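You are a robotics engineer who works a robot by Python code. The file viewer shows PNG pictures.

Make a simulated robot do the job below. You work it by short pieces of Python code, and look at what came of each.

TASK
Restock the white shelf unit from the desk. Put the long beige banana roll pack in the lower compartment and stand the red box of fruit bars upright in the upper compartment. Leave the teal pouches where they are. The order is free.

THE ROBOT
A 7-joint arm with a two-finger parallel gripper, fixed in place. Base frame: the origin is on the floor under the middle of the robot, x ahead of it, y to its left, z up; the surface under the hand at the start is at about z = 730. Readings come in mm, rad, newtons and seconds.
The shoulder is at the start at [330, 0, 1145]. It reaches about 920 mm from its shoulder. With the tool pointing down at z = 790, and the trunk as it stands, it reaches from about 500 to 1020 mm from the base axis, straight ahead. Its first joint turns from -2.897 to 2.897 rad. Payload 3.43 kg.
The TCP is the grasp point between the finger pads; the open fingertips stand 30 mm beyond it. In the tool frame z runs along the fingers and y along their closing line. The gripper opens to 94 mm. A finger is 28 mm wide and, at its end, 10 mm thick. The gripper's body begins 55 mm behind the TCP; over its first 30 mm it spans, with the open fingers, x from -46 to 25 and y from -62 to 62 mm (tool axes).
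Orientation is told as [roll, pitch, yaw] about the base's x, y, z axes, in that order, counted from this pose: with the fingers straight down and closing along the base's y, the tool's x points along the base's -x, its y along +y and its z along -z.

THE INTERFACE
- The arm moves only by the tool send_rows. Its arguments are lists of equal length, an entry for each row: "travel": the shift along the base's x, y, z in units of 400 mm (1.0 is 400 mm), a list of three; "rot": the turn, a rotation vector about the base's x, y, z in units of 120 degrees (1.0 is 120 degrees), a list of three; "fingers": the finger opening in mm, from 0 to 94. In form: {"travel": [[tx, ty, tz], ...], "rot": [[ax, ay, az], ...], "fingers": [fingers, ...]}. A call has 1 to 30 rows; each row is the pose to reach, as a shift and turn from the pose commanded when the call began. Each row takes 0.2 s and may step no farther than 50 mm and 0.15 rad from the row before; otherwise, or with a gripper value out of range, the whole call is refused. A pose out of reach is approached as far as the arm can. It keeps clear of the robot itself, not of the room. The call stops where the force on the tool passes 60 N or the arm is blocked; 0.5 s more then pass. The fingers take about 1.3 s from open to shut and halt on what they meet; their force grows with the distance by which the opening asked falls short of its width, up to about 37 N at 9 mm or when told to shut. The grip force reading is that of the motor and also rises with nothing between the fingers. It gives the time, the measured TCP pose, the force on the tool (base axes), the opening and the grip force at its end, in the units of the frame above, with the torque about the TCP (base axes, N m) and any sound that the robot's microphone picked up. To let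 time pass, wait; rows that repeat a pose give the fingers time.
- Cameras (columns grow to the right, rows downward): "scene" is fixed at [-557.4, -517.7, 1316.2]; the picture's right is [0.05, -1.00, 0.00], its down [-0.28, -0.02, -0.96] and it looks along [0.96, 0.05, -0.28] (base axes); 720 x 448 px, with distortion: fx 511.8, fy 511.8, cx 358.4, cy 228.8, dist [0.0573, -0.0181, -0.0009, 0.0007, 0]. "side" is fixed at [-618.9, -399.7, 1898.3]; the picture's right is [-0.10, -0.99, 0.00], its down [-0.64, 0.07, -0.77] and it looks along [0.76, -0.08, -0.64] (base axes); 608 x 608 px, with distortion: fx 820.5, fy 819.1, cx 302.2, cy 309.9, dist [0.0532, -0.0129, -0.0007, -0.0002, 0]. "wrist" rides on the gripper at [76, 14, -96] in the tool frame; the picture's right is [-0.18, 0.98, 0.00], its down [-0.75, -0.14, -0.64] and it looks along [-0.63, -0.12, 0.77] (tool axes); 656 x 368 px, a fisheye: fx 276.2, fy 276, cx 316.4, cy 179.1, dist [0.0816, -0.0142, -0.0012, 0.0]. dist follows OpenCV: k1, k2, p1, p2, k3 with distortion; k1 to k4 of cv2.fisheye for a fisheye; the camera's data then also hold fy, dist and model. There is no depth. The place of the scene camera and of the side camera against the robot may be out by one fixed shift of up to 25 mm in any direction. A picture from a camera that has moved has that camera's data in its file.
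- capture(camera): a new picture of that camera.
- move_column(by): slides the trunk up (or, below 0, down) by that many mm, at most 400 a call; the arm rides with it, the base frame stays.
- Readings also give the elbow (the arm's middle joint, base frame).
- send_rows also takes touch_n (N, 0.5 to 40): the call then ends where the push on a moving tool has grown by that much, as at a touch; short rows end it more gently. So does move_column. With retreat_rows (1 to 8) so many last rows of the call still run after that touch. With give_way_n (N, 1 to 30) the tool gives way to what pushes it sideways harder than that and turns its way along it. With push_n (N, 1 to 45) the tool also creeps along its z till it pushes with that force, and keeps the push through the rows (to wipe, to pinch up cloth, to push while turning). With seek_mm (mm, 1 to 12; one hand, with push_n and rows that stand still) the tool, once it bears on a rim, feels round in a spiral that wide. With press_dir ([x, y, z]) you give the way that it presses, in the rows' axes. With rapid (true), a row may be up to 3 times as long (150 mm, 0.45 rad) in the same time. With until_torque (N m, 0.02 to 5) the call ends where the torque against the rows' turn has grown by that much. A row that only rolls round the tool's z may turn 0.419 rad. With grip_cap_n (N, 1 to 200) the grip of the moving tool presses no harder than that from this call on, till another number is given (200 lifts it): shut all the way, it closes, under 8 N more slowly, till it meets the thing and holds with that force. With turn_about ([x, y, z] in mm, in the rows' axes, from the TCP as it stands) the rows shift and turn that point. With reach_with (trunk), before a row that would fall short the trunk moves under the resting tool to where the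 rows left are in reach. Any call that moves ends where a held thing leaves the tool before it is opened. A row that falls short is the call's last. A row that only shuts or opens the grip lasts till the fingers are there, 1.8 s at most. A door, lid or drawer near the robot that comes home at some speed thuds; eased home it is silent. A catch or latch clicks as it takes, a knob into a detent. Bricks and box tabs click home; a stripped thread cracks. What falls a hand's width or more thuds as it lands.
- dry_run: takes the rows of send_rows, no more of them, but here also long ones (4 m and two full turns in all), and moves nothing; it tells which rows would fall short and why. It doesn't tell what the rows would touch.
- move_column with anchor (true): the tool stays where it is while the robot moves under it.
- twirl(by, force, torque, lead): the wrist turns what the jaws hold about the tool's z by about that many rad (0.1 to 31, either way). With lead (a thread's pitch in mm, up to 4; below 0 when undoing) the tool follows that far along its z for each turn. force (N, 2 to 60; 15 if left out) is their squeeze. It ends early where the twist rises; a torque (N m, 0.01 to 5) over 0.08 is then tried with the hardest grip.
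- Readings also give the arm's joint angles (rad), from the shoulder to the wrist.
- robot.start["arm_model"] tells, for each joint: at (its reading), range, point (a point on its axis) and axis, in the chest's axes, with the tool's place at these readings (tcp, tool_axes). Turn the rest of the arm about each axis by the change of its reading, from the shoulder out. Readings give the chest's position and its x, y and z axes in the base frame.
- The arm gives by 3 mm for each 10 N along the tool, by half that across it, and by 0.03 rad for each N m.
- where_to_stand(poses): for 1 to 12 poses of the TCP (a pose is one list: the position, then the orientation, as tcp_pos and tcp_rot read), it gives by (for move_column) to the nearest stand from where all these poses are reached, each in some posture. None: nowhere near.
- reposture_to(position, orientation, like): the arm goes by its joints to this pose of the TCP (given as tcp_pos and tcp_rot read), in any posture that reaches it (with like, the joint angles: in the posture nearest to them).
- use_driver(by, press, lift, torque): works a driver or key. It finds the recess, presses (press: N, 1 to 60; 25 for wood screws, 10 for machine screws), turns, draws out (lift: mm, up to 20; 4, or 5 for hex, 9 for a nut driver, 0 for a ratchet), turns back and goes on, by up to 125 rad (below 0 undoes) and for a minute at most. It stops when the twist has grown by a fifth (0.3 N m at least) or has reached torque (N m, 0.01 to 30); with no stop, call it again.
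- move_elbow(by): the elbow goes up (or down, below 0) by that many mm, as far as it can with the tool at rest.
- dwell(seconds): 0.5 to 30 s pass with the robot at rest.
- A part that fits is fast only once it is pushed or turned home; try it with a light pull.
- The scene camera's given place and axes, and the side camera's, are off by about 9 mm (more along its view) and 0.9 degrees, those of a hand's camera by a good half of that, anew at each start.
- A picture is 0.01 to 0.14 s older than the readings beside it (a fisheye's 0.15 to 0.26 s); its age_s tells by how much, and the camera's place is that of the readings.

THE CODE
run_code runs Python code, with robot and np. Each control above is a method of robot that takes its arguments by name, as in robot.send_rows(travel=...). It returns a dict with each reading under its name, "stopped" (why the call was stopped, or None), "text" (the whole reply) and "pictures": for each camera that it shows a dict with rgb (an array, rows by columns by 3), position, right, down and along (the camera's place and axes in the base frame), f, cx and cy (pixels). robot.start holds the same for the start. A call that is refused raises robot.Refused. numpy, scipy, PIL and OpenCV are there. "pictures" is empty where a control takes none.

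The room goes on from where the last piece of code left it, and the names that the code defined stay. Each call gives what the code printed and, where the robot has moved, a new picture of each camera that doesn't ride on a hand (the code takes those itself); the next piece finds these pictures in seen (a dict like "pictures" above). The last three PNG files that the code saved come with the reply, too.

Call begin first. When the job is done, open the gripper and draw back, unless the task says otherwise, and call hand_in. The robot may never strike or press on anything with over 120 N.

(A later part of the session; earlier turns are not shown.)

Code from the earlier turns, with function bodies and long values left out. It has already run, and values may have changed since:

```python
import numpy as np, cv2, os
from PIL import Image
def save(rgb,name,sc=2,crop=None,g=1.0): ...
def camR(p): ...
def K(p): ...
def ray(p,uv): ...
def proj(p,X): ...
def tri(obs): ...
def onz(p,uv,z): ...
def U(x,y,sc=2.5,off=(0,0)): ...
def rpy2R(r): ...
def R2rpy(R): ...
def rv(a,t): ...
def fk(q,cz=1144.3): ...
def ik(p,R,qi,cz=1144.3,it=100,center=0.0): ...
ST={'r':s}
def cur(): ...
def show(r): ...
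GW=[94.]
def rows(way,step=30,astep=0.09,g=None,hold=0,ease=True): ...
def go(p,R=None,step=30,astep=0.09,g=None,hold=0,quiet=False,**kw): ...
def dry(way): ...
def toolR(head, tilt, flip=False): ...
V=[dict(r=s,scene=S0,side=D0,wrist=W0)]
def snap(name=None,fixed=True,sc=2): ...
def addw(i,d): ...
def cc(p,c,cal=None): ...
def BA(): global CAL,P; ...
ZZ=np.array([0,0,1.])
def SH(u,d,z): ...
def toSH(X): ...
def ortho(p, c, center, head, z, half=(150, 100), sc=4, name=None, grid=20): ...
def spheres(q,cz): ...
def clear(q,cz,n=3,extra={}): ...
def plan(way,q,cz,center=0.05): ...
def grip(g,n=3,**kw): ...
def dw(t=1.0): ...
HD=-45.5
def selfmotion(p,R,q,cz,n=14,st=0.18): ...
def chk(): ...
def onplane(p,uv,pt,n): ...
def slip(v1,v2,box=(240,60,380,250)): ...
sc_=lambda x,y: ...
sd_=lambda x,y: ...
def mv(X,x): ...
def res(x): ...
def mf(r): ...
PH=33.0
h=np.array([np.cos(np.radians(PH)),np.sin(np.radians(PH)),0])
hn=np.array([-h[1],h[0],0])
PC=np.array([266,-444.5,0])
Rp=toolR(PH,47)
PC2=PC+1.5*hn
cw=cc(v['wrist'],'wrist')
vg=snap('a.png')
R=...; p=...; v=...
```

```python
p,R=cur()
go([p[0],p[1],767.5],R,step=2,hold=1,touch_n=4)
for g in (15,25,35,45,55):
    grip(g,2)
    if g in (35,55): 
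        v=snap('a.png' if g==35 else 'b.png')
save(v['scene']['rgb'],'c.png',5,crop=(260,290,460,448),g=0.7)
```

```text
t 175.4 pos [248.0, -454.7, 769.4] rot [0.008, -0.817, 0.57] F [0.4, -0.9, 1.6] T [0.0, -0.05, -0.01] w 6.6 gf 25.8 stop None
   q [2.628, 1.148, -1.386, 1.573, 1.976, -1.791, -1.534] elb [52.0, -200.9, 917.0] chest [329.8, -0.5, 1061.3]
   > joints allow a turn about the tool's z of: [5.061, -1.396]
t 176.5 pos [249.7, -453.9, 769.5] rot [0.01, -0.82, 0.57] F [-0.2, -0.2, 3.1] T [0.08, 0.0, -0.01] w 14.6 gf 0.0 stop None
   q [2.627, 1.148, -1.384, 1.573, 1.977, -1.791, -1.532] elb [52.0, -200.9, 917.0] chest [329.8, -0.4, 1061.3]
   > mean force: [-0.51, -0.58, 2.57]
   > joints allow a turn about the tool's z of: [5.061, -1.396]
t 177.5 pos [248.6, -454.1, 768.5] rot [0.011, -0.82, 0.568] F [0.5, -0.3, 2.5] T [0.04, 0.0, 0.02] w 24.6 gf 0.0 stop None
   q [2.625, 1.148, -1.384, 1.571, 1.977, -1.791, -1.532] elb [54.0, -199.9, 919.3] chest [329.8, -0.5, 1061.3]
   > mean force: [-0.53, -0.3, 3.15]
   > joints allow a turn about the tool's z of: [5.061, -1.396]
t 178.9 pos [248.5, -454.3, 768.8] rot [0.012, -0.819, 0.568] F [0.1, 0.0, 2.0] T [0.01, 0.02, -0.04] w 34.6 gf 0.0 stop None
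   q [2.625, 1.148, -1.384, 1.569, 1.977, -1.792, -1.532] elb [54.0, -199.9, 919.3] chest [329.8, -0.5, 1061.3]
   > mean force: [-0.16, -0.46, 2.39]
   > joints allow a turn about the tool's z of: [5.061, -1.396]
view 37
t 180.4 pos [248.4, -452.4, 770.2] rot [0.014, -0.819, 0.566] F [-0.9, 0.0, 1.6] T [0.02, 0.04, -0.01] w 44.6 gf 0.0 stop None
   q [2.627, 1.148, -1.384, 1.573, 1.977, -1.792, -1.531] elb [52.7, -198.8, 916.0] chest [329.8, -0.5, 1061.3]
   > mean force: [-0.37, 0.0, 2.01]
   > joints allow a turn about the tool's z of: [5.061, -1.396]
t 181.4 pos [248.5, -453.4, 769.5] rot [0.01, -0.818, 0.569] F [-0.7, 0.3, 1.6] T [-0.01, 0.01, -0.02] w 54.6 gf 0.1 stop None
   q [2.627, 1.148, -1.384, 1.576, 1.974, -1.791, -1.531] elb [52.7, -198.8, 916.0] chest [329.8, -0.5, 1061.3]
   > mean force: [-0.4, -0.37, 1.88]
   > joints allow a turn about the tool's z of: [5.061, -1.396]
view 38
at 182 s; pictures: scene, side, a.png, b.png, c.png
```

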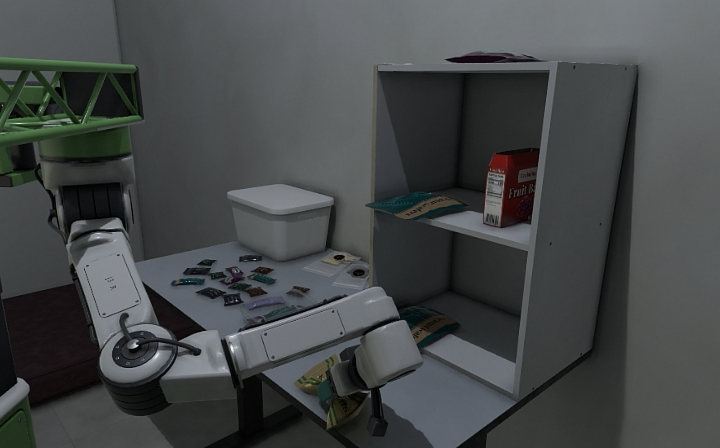

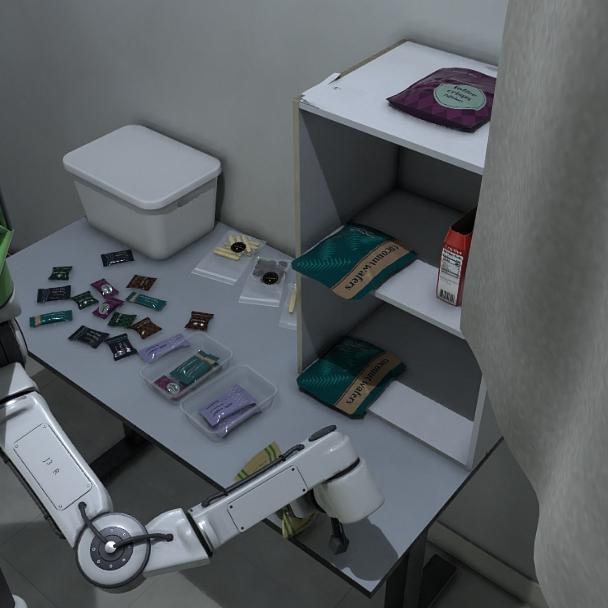

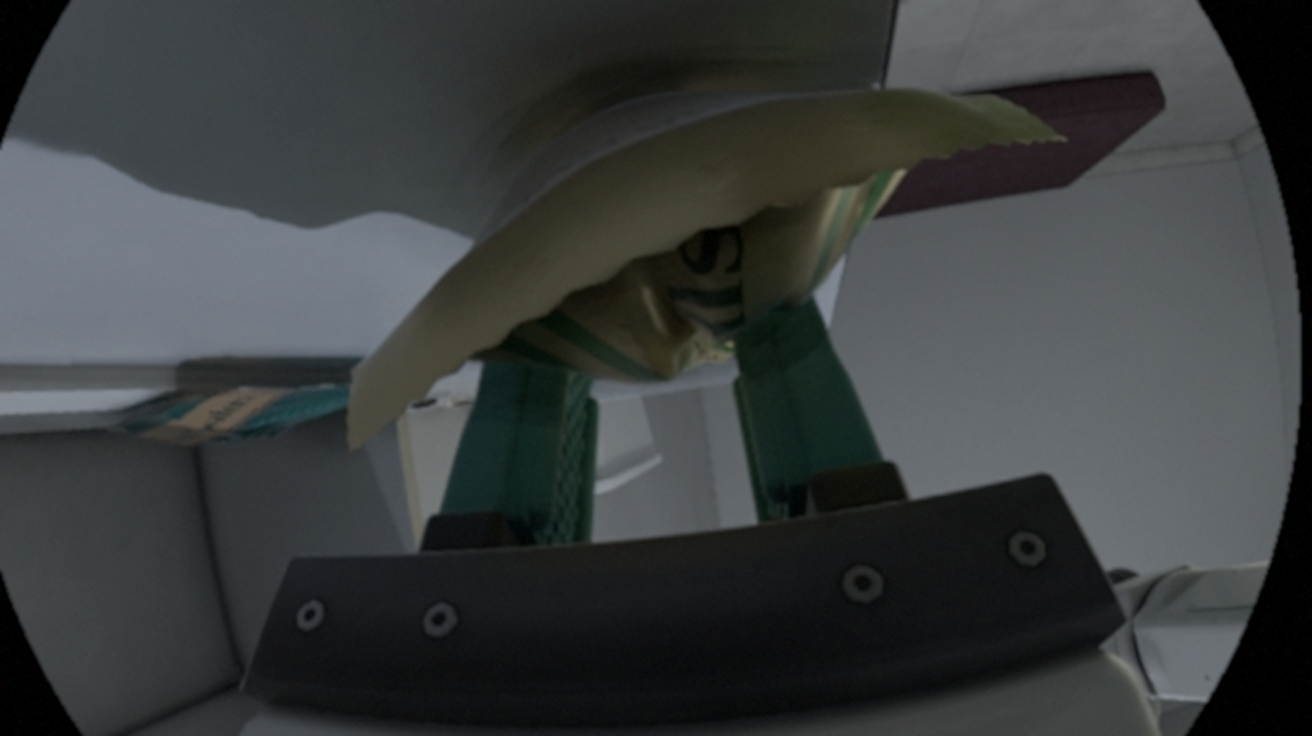

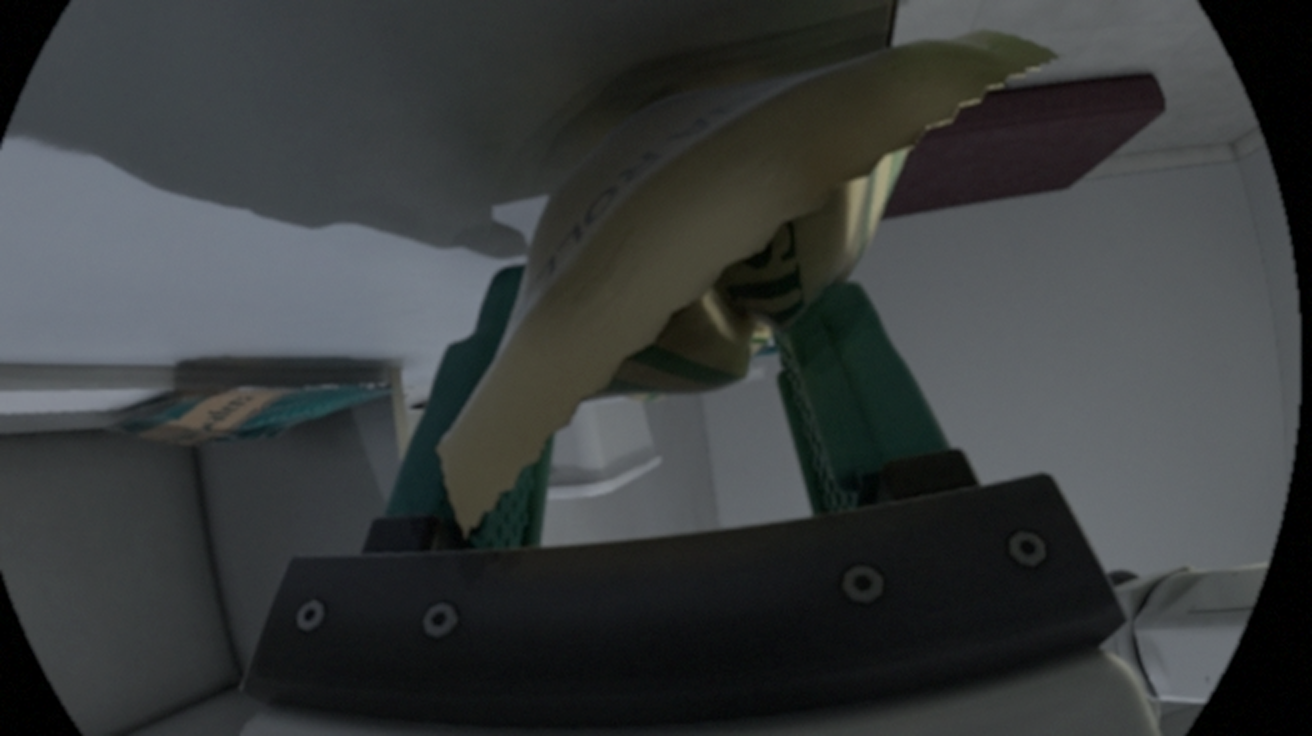

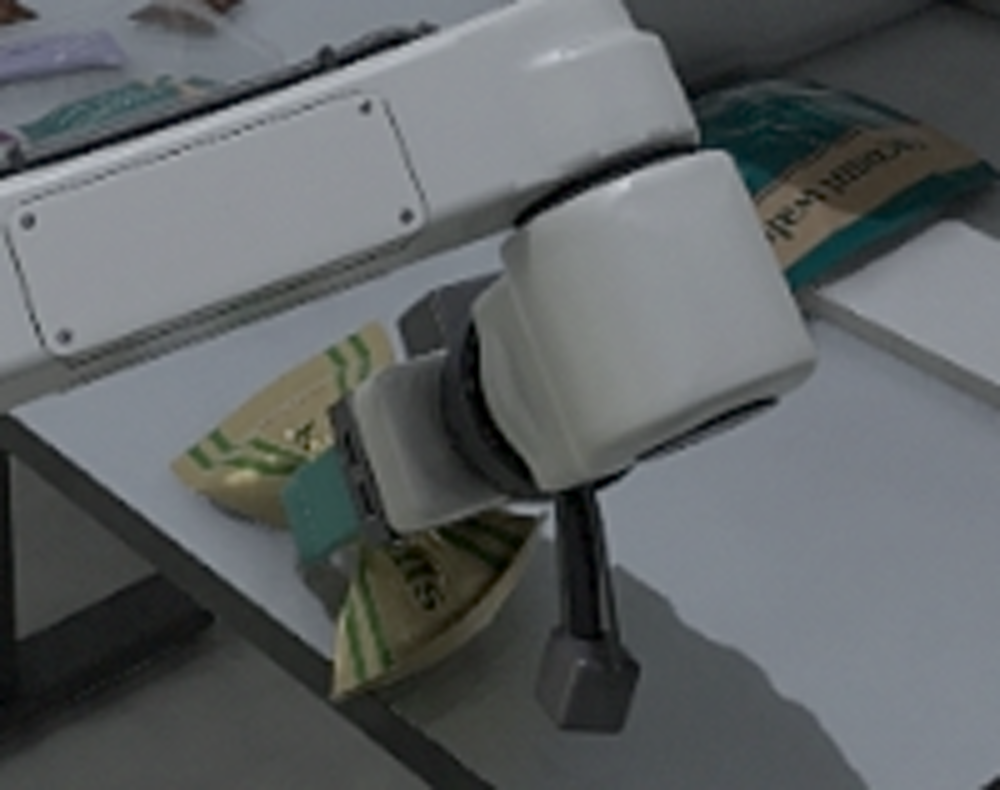

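```python
for g in (63,71,79,87,94):
    GW[0]=g;r=robot.send_rows(travel=[[0,0,0]]*2,rot=[[0,0,0]]*2,fingers=[g]*2);ST['r']=r;print(r['width'],mf(r),r['stopped'])
dw(1);v=snap('a.png')
save(v['scene']['rgb'],'c.png',5,crop=(260,290,460,448),g=0.7)
```

```text
62.7 [-0.18 -0.32  1.17] None
70.7 [ 0.16 -0.26  0.53] None
78.2 [-0.2   0.17  0.03] None
86.5 [0.23 0.02 0.34] None
93.5 [-0.23  0.   -0.15] None
t 187.7 pos [248.8, -454.6, 766.9] rot [0.013, -0.817, 0.567] F [0.8, 0.2, -0.4] T [0.04, 0.02, 0.0] w 93.5 gf 0.0 stop None
   q [2.625, 1.147, -1.384, 1.573, 1.972, -1.792, -1.532] elb [48.5, -201.9, 914.9] chest [329.8, -0.5, 1061.3]
   > mean force: [0.15, -0.1, -0.01]
view 39
at 188 s; pictures: scene, side, a.png, c.png
```

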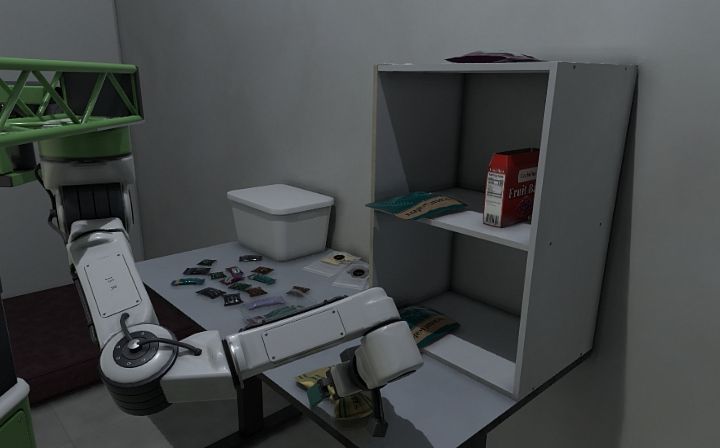

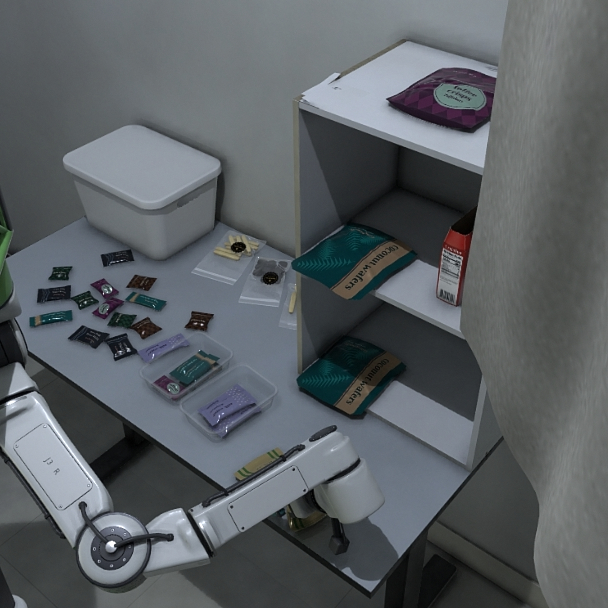

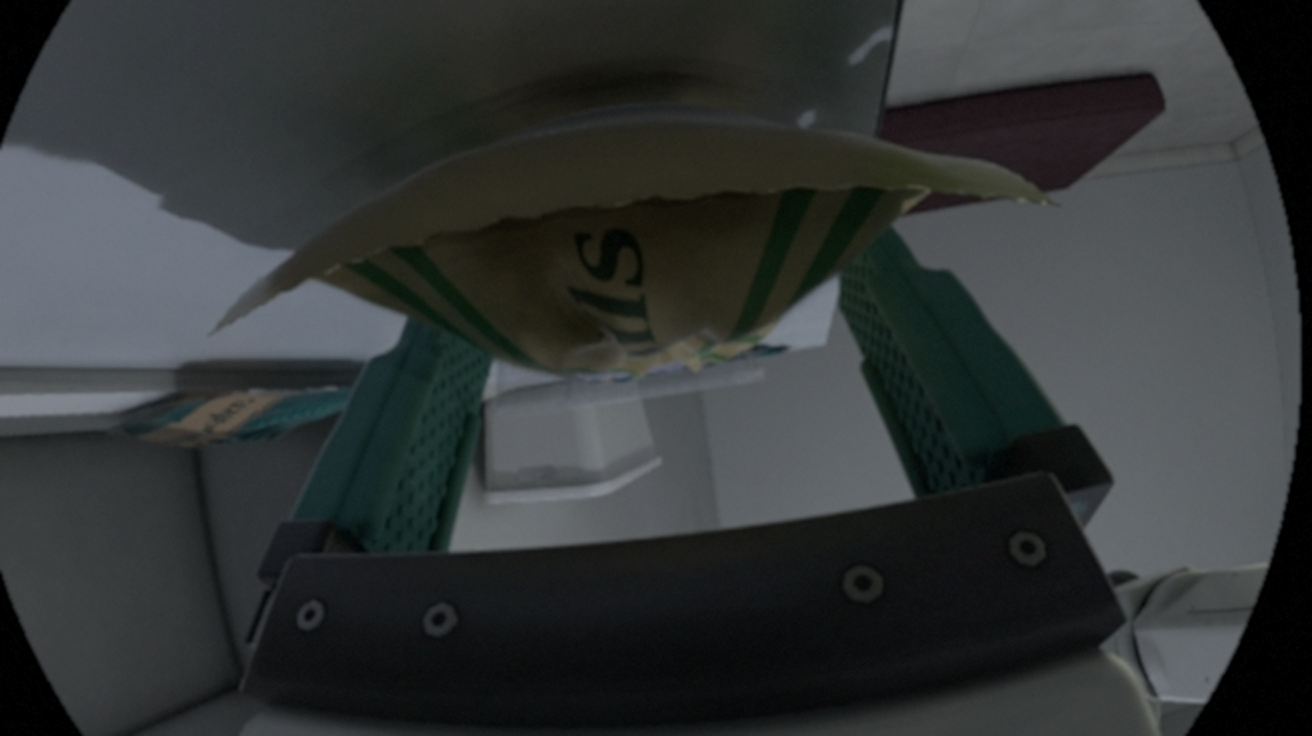

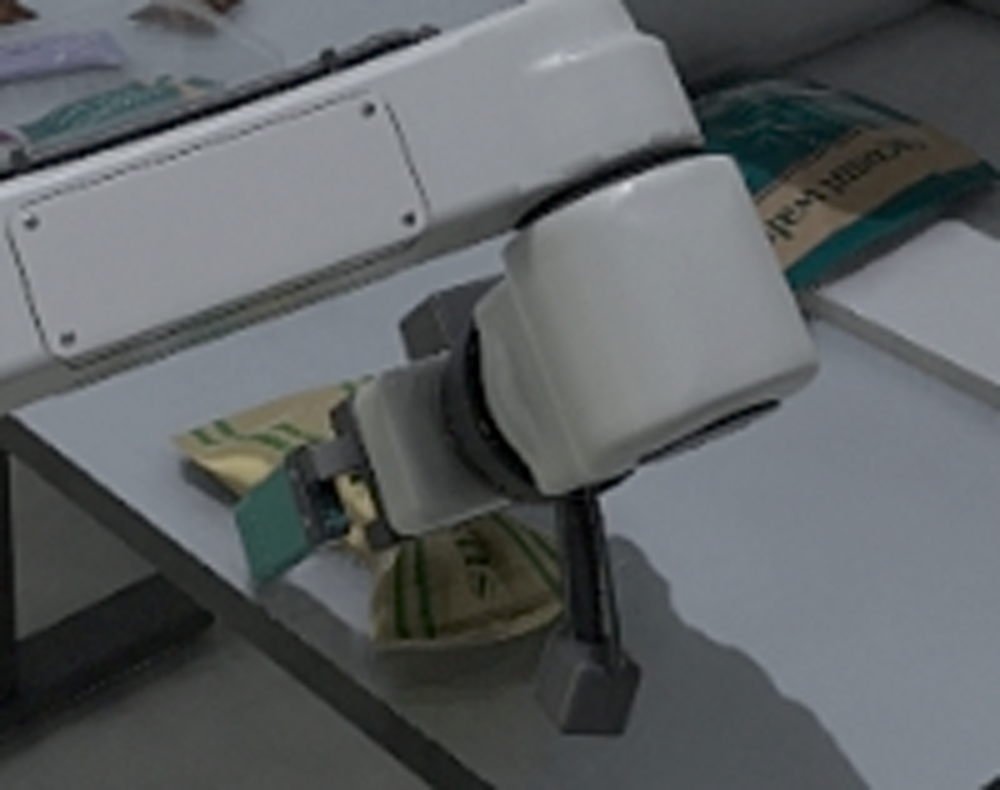

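```python
p,R=cur()
go(p+[0,0,60],Rp,step=8);chk()
go(PC-20*h+870*ZZ,toolR(PH,5),step=12,astep=0.07,hold=2);chk()
v=snap('a.png')
ortho(v['wrist'],'wrist',PC,PH,749,half=(120,70),sc=4,name='b.png')
save(v['scene']['rgb'],'c.png',6,crop=(270,320,430,448),g=0.7)
```

```text
t 190.3 pos [247.3, -453.4, 828.4] rot [-0.006, -0.817, 0.581] F [0.2, 0.9, 0.8] T [-0.01, 0.0, 0.04] w 93.5 gf 0.1 stop None
   q [2.635, 1.225, -1.319, 1.627, 2.072, -1.815, -1.454] elb [39.8, -202.0, 941.8] chest [330.2, 0.1, 1059.7]
   > joints allow a turn about the tool's z of: [5.061, -1.571]
   shelf coords [ 189.3 -253.6  828.4] [(77, 'desk', 'cam'), (174, 'pouchL', 'hand'), (188, 'pouchU', 'hand')]
t 192.9 pos [251.6, -456.5, 870.2] rot [-0.003, -0.089, 0.576] F [0.3, 0.0, 0.3] T [0.02, 0.0, 0.02] w 93.5 gf 0.0 stop None
   q [2.662, 1.442, -1.428, 2.094, 1.609, -1.721, -1.141] elb [23.5, -203.6, 1019.1] chest [329.7, -0.6, 1060.6]
   > mean force: [0.11, 0.02, 0.04]
   > joints allow a turn about the tool's z of: [4.189, -1.745]
   shelf coords [ 190.2 -248.4  870.2] [(128, 'pouchU', 'hand'), (182, 'mid', 'hand'), (185, 'pouchL', 'hand')]
view 40
at 193 s; pictures: scene, side, a.png, b.png, c.png
```

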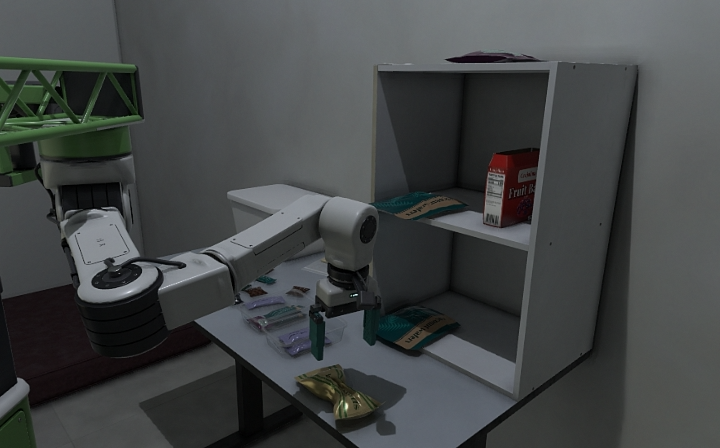

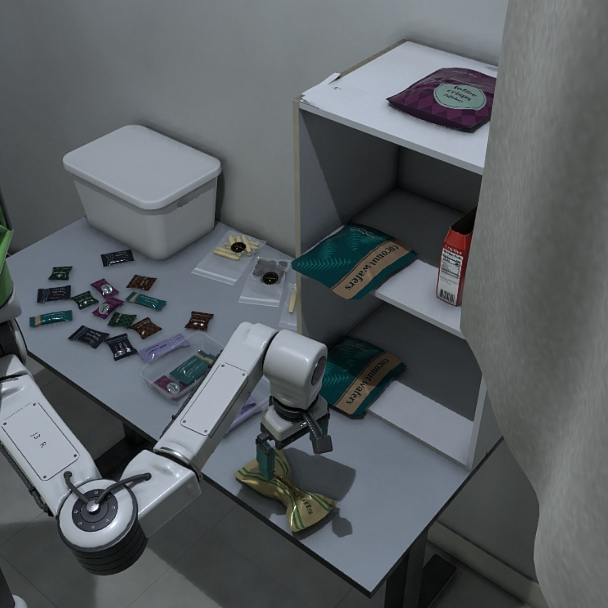

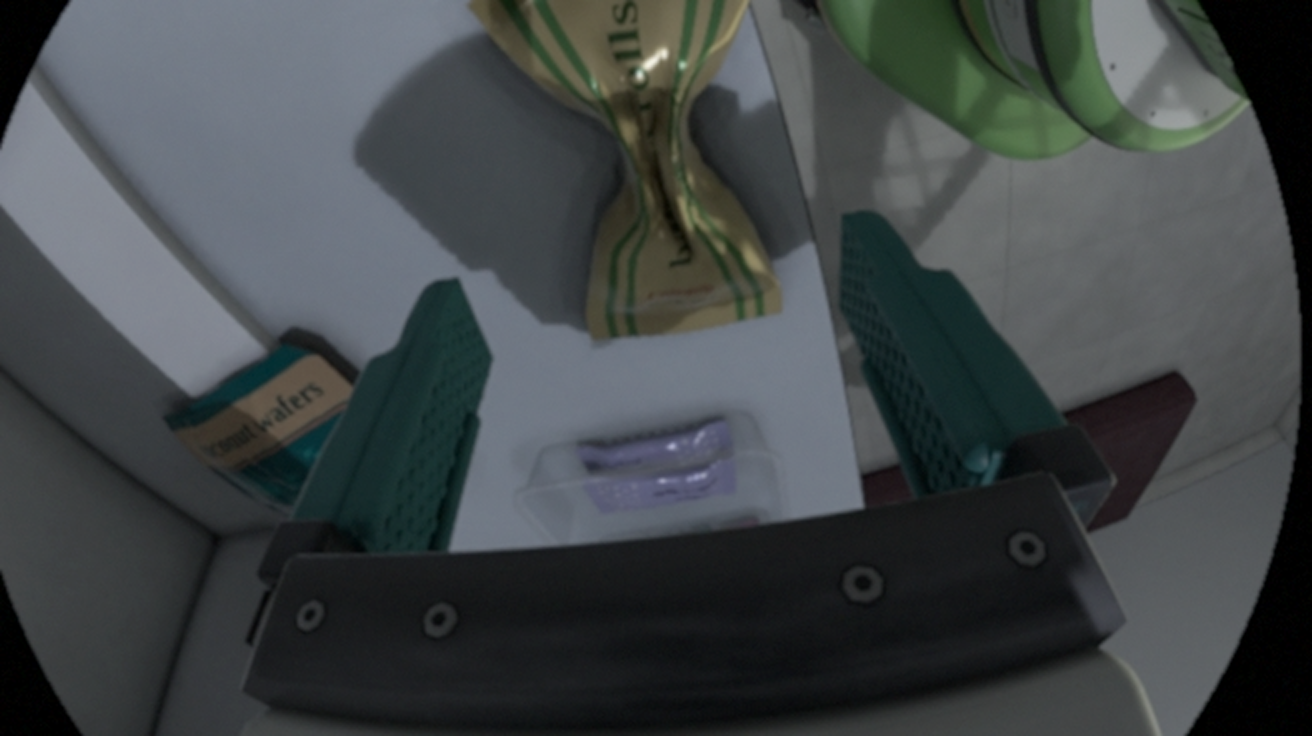

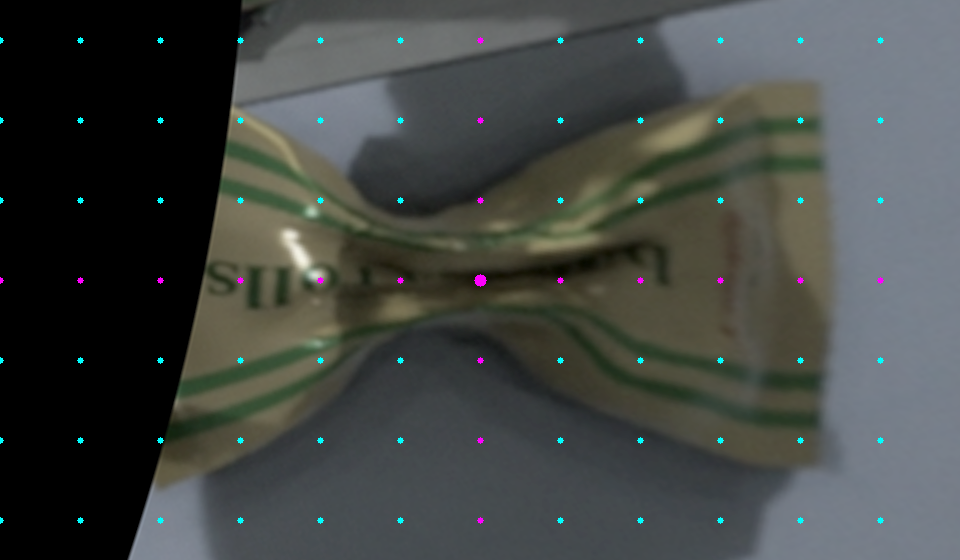

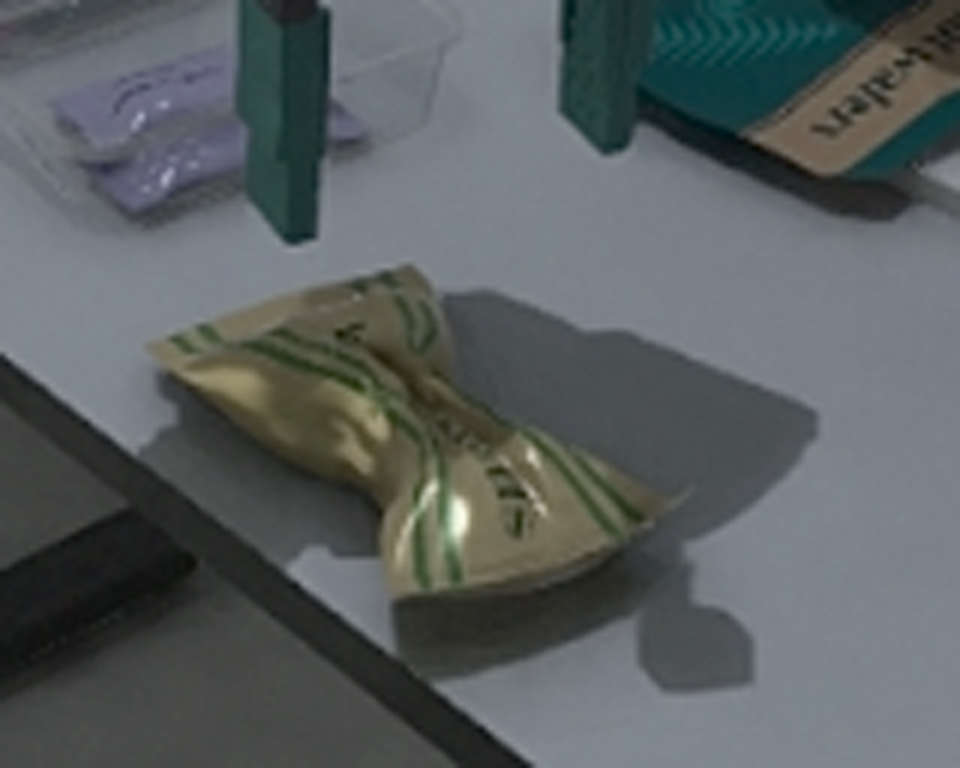

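```python
dw(25);v2=snap()
Image.fromarray(np.vstack([ortho(x['wrist'],'wrist',PC,PH,749,half=(120,60),sc=4) for x in (v,v2)])).save('b.png')
```

```text
t 218.4 pos [251.6, -456.5, 870.1] rot [-0.003, -0.091, 0.576] F [0.4, 0.2, -0.2] T [-0.02, -0.02, 0.02] w 93.5 gf 0.0 stop None
   q [2.662, 1.442, -1.428, 2.094, 1.611, -1.721, -1.143] elb [19.3, -202.2, 1017.3] chest [329.7, -0.7, 1060.6]
   > mean force: [0.0, 0.08, -0.03]
view 41
at 219 s; pictures: scene, side, b.png
```

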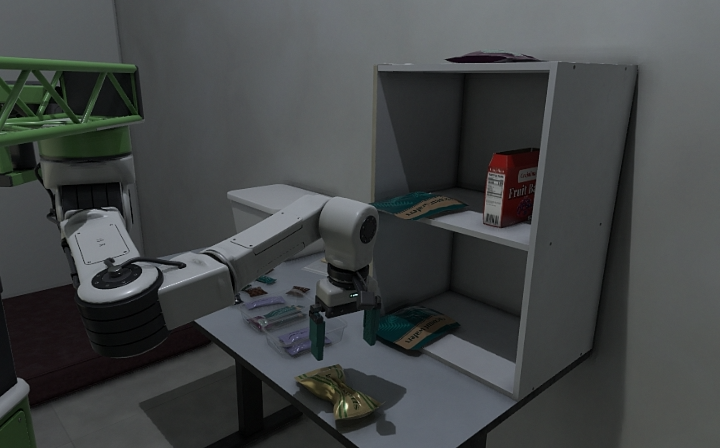

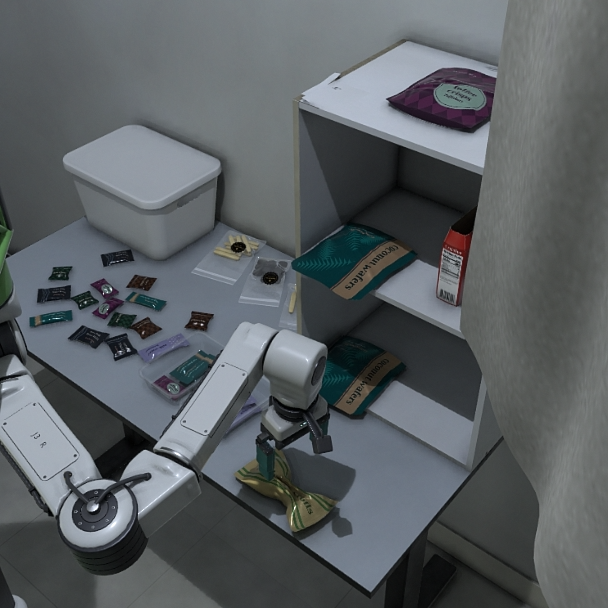

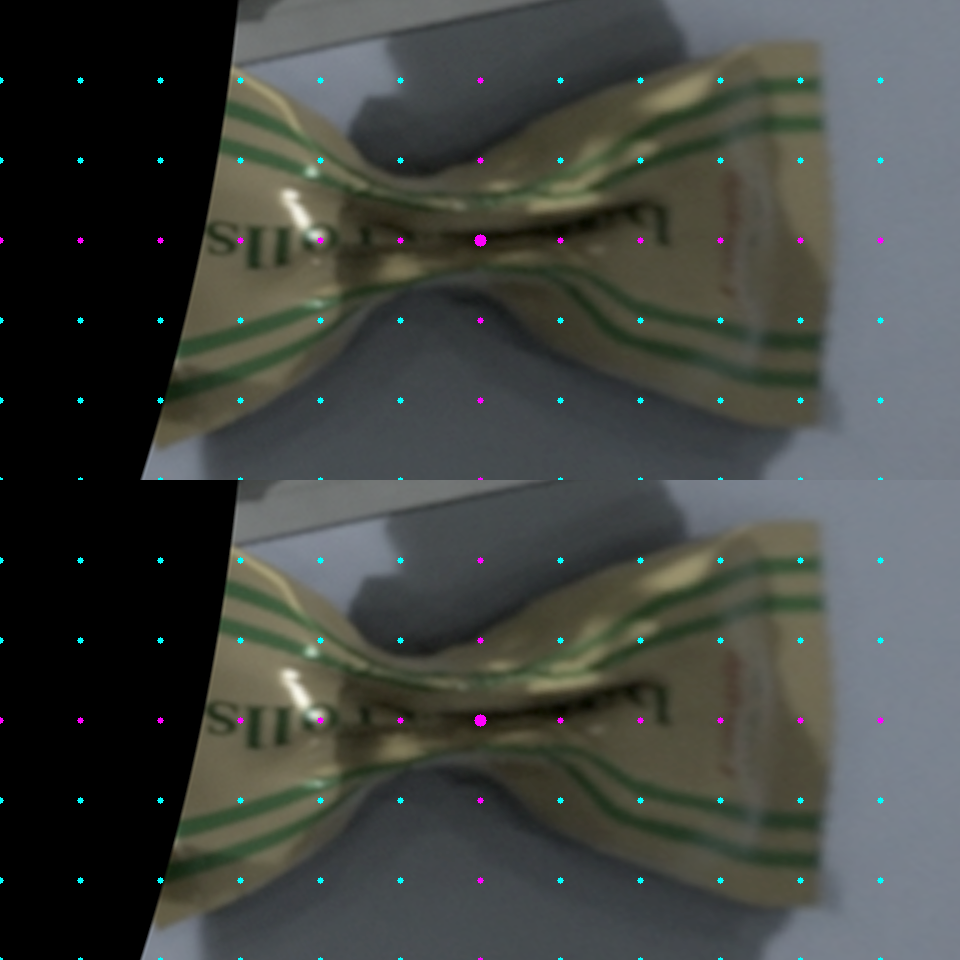

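```python
PC3=PC+2*hn
go(PC3-13*h+830*ZZ,Rp,step=12,astep=0.07,g=76,hold=1);chk()
r=go(PC3-13*h+766*ZZ,Rp,step=4,hold=2,touch_n=2.5);chk()
v=snap('a.png',fixed=False)
grip(40,2,grip_cap_n=10);grip(24,2);grip(14,2);dw(1);vg=snap()
p,R=cur();go(p+[0,0,20],Rp,step=2.5,hold=1);dw(1);v=snap('b.png')
save(v['scene']['rgb'],'c.png',5,crop=(260,290,460,448),g=0.7)
```

```text
t 221.8 pos [252.3, -450.1, 829.9] rot [0.004, -0.822, 0.571] F [-0.8, 1.0, -0.2] T [0.01, 0.03, 0.02] w 76.7 gf 0.1 stop None
   q [2.642, 1.225, -1.33, 1.649, 2.082, -1.805, -1.436] elb [40.0, -200.3, 943.6] chest [329.7, -0.7, 1060.9]
   > joints allow a turn about the tool's z of: [5.061, -1.571]
   shelf coords [ 195.2 -252.5  829.9] [(77, 'desk', 'cam'), (171, 'pouchL', 'hand'), (185, 'pouchU', 'hand')]
t 225.6 pos [254.4, -449.9, 765.4] rot [0.003, -0.821, 0.574] F [-0.2, -0.7, 0.0] T [-0.03, 0.02, -0.03] w 76.7 gf 0.0 stop None
   q [2.637, 1.141, -1.401, 1.599, 1.974, -1.77, -1.525] elb [49.1, -196.2, 913.3] chest [329.7, -0.7, 1060.7]
   > mean force: [-0.04, 0.15, -0.44]
   > joints allow a turn about the tool's z of: [5.061, -1.571]
   shelf coords [ 196.9 -251.1  765.4] [(13, 'desk', 'cam'), (143, 'pouchL', 'hand'), (188, 'tubs', 'hand')]
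view 42
t 230.1 pos [254.4, -449.8, 765.1] rot [0.005, -0.821, 0.574] F [0.5, 0.0, 0.2] T [0.03, -0.02, 0.0] w 43.1 gf 0.1 stop None
   q [2.637, 1.14, -1.4, 1.599, 1.972, -1.772, -1.524] elb [50.8, -193.8, 911.2] chest [329.7, -0.7, 1060.7]
   > mean force: [-0.04, 0.0, -0.01]
   > joints allow a turn about the tool's z of: [5.061, -1.571]
t 232.1 pos [252.8, -450.1, 765.3] rot [0.0, -0.818, 0.576] F [-0.5, -0.9, 0.8] T [0.02, -0.01, -0.01] w 23.3 gf 3.0 stop None
   q [2.641, 1.138, -1.4, 1.604, 1.97, -1.77, -1.525] elb [48.8, -195.6, 913.2] chest [329.7, -0.7, 1060.7]
   > mean force: [-0.02, -0.08, 0.01]
   > joints allow a turn about the tool's z of: [5.061, -1.571]
t 234.6 pos [255.5, -449.9, 763.8] rot [-0.001, -0.82, 0.575] F [0.7, -0.1, 0.1] T [0.01, -0.01, 0.01] w 16.1 gf 7.0 stop None
   q [2.639, 1.136, -1.398, 1.6, 1.969, -1.772, -1.525] elb [52.1, -195.1, 911.6] chest [329.7, -0.7, 1060.7]
   > mean force: [0.01, 0.0, 0.15]
   > joints allow a turn about the tool's z of: [5.061, -1.571]
t 235.8 pos [255.5, -450.0, 763.9] rot [-0.001, -0.82, 0.575] F [0.1, -0.6, 0.7] T [0.03, -0.05, -0.01] w 16.0 gf 5.7 stop None
   q [2.639, 1.136, -1.398, 1.6, 1.97, -1.772, -1.525] elb [52.1, -195.1, 911.6] chest [329.7, -0.7, 1060.7]
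   > mean force: [0.03, -0.02, -0.14]
view 43
t 239.5 pos [254.6, -449.0, 784.4] rot [0.0, -0.819, 0.584] F [1.0, -0.7, -0.8] T [0.03, 0.02, 0.04] w 16.0 gf 5.7 stop None
   q [2.637, 1.173, -1.386, 1.616, 2.011, -1.778, -1.504] elb [48.3, -199.3, 923.0] chest [329.7, -0.7, 1060.3]
   > joints allow a turn about the tool's z of: [5.061, -1.571]
t 240.7 pos [254.5, -448.9, 784.4] rot [0.0, -0.819, 0.584] F [0.5, 0.1, -0.7] T [-0.01, 0.01, -0.02] w 15.5 gf 5.4 stop None
   q [2.637, 1.173, -1.386, 1.616, 2.011, -1.778, -1.504] elb [48.3, -199.3, 923.0] chest [329.7, -0.7, 1060.3]
   > mean force: [0.16, 0.14, -1.14]
view 44
at 242 s; pictures: scene, side, a.png, b.png, c.png
```

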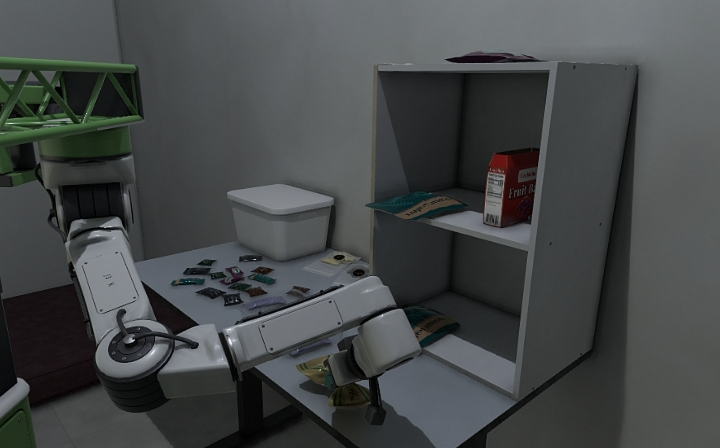

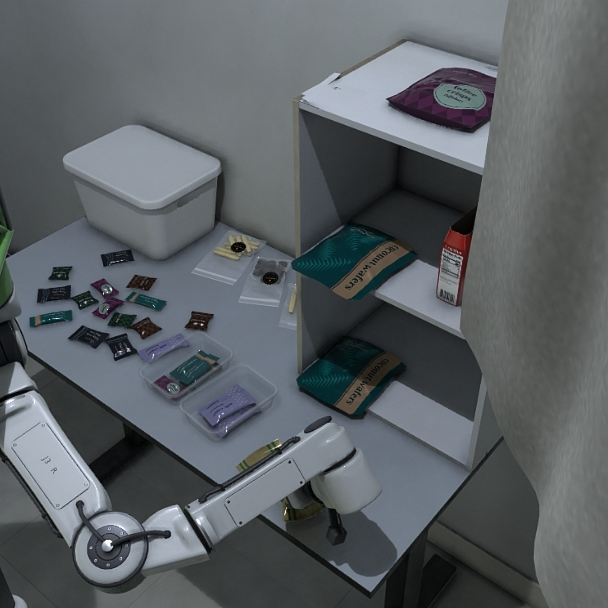

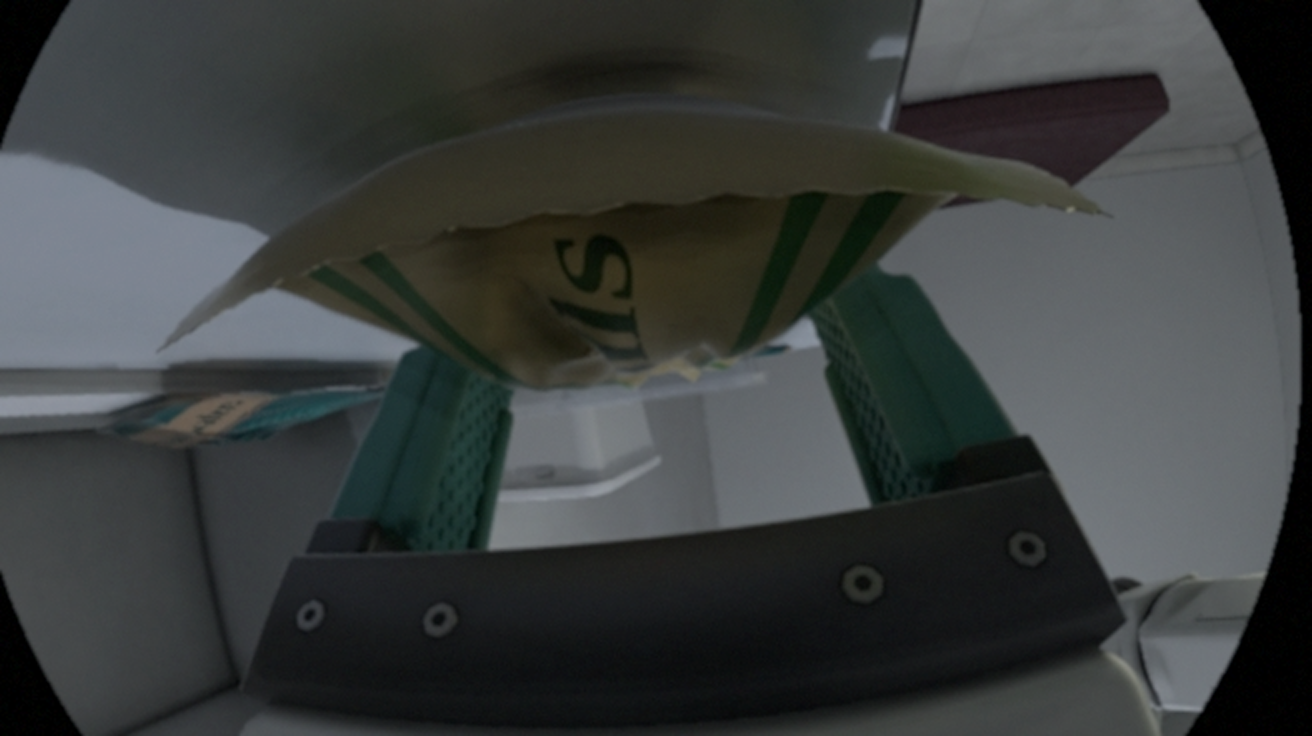

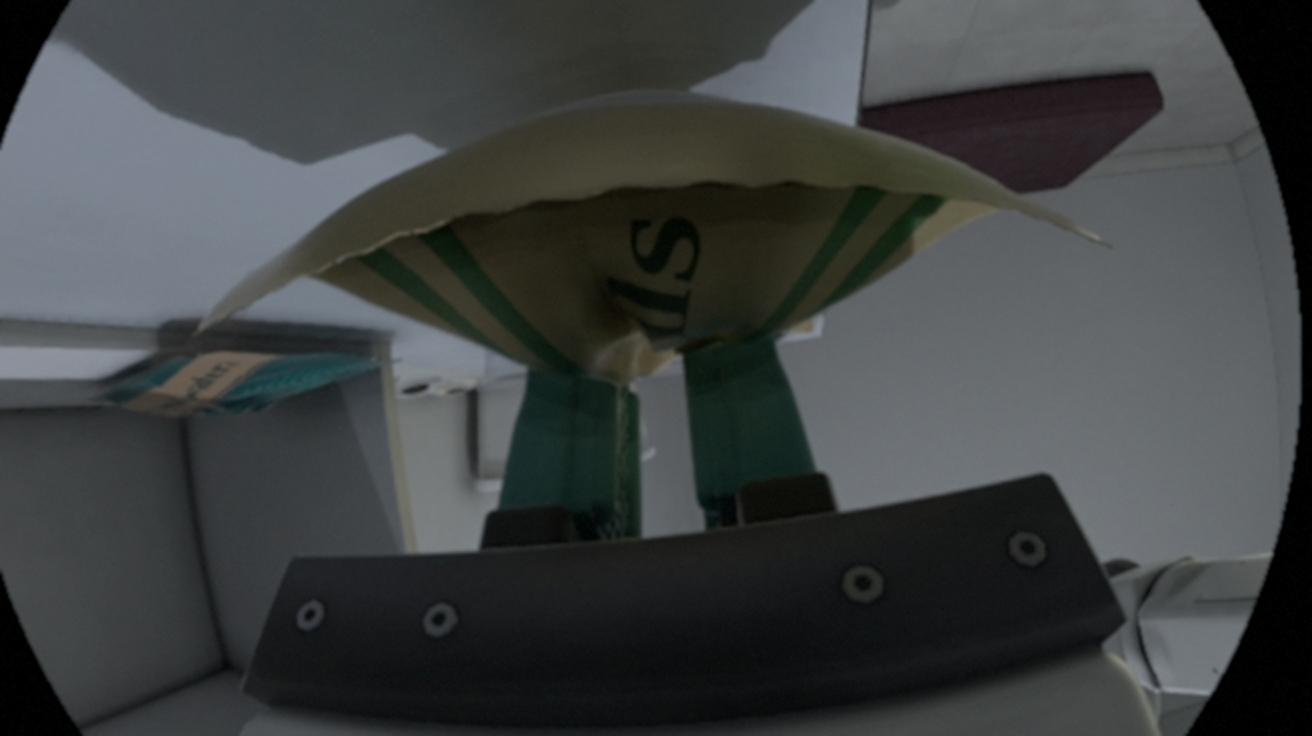

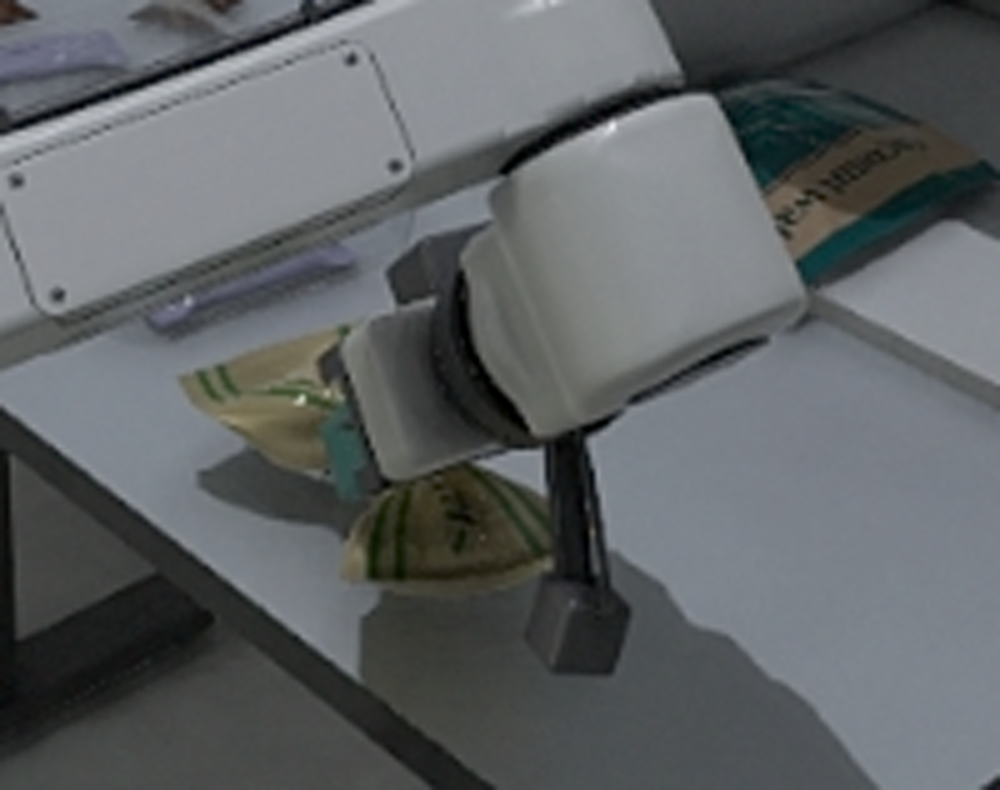

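```python
vl=V[-1];Rq=toolR(HD,48)
go(SH(160,-200,810),toolR(15,47),step=8,astep=0.05);chk()
go(SH(105,-140,812),Rq,step=8,astep=0.06,hold=2);chk();dw(1)
v=snap('b.png');slip(vl,v,(260,90,400,170))
save(v['scene']['rgb'],'c.png',4,crop=(280,220,560,448),g=0.7)
qn=np.array(ST['r']['joint angles'])
qq=plan([(SH(105,0,800),Rq),(SH(105,100,795),Rq),(SH(105,100,781),Rq)],qn,ST['r']['chest position'][2],center=0)
```

```text
t 247.7 pos [262.9, -513.8, 810.1] rot [0.005, -0.816, 0.256] F [0.2, -0.2, -0.7] T [0.0, -0.02, 0.0] w 15.4 gf 5.6 stop None
   q [2.588, 1.197, -1.311, 1.539, 1.983, -1.609, -1.288] elb [54.0, -213.6, 934.2] chest [330.0, 0.5, 1059.9]
   > joints allow a turn about the tool's z of: [4.712, -1.745]
   shelf coords [ 158.1 -199.6  810.1] [(59, 'desk', 'cam'), (155, 'pouchL', 'hand'), (185, 'wallR', 'hand')]
t 252.1 pos [268.5, -592.4, 810.8] rot [-0.002, -0.839, -0.795] F [0.6, 0.3, -0.7] T [-0.01, -0.03, -0.05] w 15.4 gf 5.3 stop None
   q [2.733, 1.091, -1.464, 1.897, 1.244, -0.979, -0.14] elb [39.4, -168.8, 893.0] chest [330.3, -0.2, 1061.8]
   > mean force: [-0.17, -0.42, -1.26]
   > joints allow a turn about the tool's z of: [3.316, -2.967]
   shelf coords [ 107.  -139.6  810.8] [(60, 'desk', 'cam'), (135, 'pouchL', 'hand'), (163, 'wallR', 'hand')]
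t 253.3 pos [268.3, -592.4, 811.0] rot [-0.002, -0.838, -0.792] F [-0.4, 0.4, -1.3] T [-0.01, -0.02, 0.0] w 15.6 gf 4.8 stop None
   q [2.733, 1.091, -1.464, 1.897, 1.244, -0.979, -0.141] elb [40.3, -165.3, 895.6] chest [330.3, -0.2, 1061.8]
   > mean force: [-0.17, 0.07, -1.13]
view 45
shift px 1 -17 0.69
[105.   0. 800.] q [ 2.34  1.14 -1.41  1.54  1.2  -0.87 -0.1 ] err 0.0 0.0 elb [ 121. -270.  913.] [(47, 'desk', 'cam'), (47, 'wallR', 'hand'), (53, 'pouchL', 'hand')] worst (47, 'desk', 'cam')
[105. 100. 795.] q [ 2.02  1.22 -1.34  1.14  1.3  -0.79 -0.2 ] err 0.0 0.0 elb [ 211. -333.  941.] [(32, 'mid', 'wrist'), (35, 'bot', 'cam'), (38, 'wallR', 'hand')] worst (32, 'mid', 'wrist')
[105. 100. 781.] q [ 2.01  1.2  -1.35  1.12  1.3  -0.77 -0.22] err 0.0 0.0 elb [ 214. -332.  935.] [(23, 'bot', 'cam'), (28, 'desk', 'cam'), (38, 'wallR', 'hand')] worst (23, 'bot', 'cam')
at 255 s; pictures: scene, side, b.png, c.png
```

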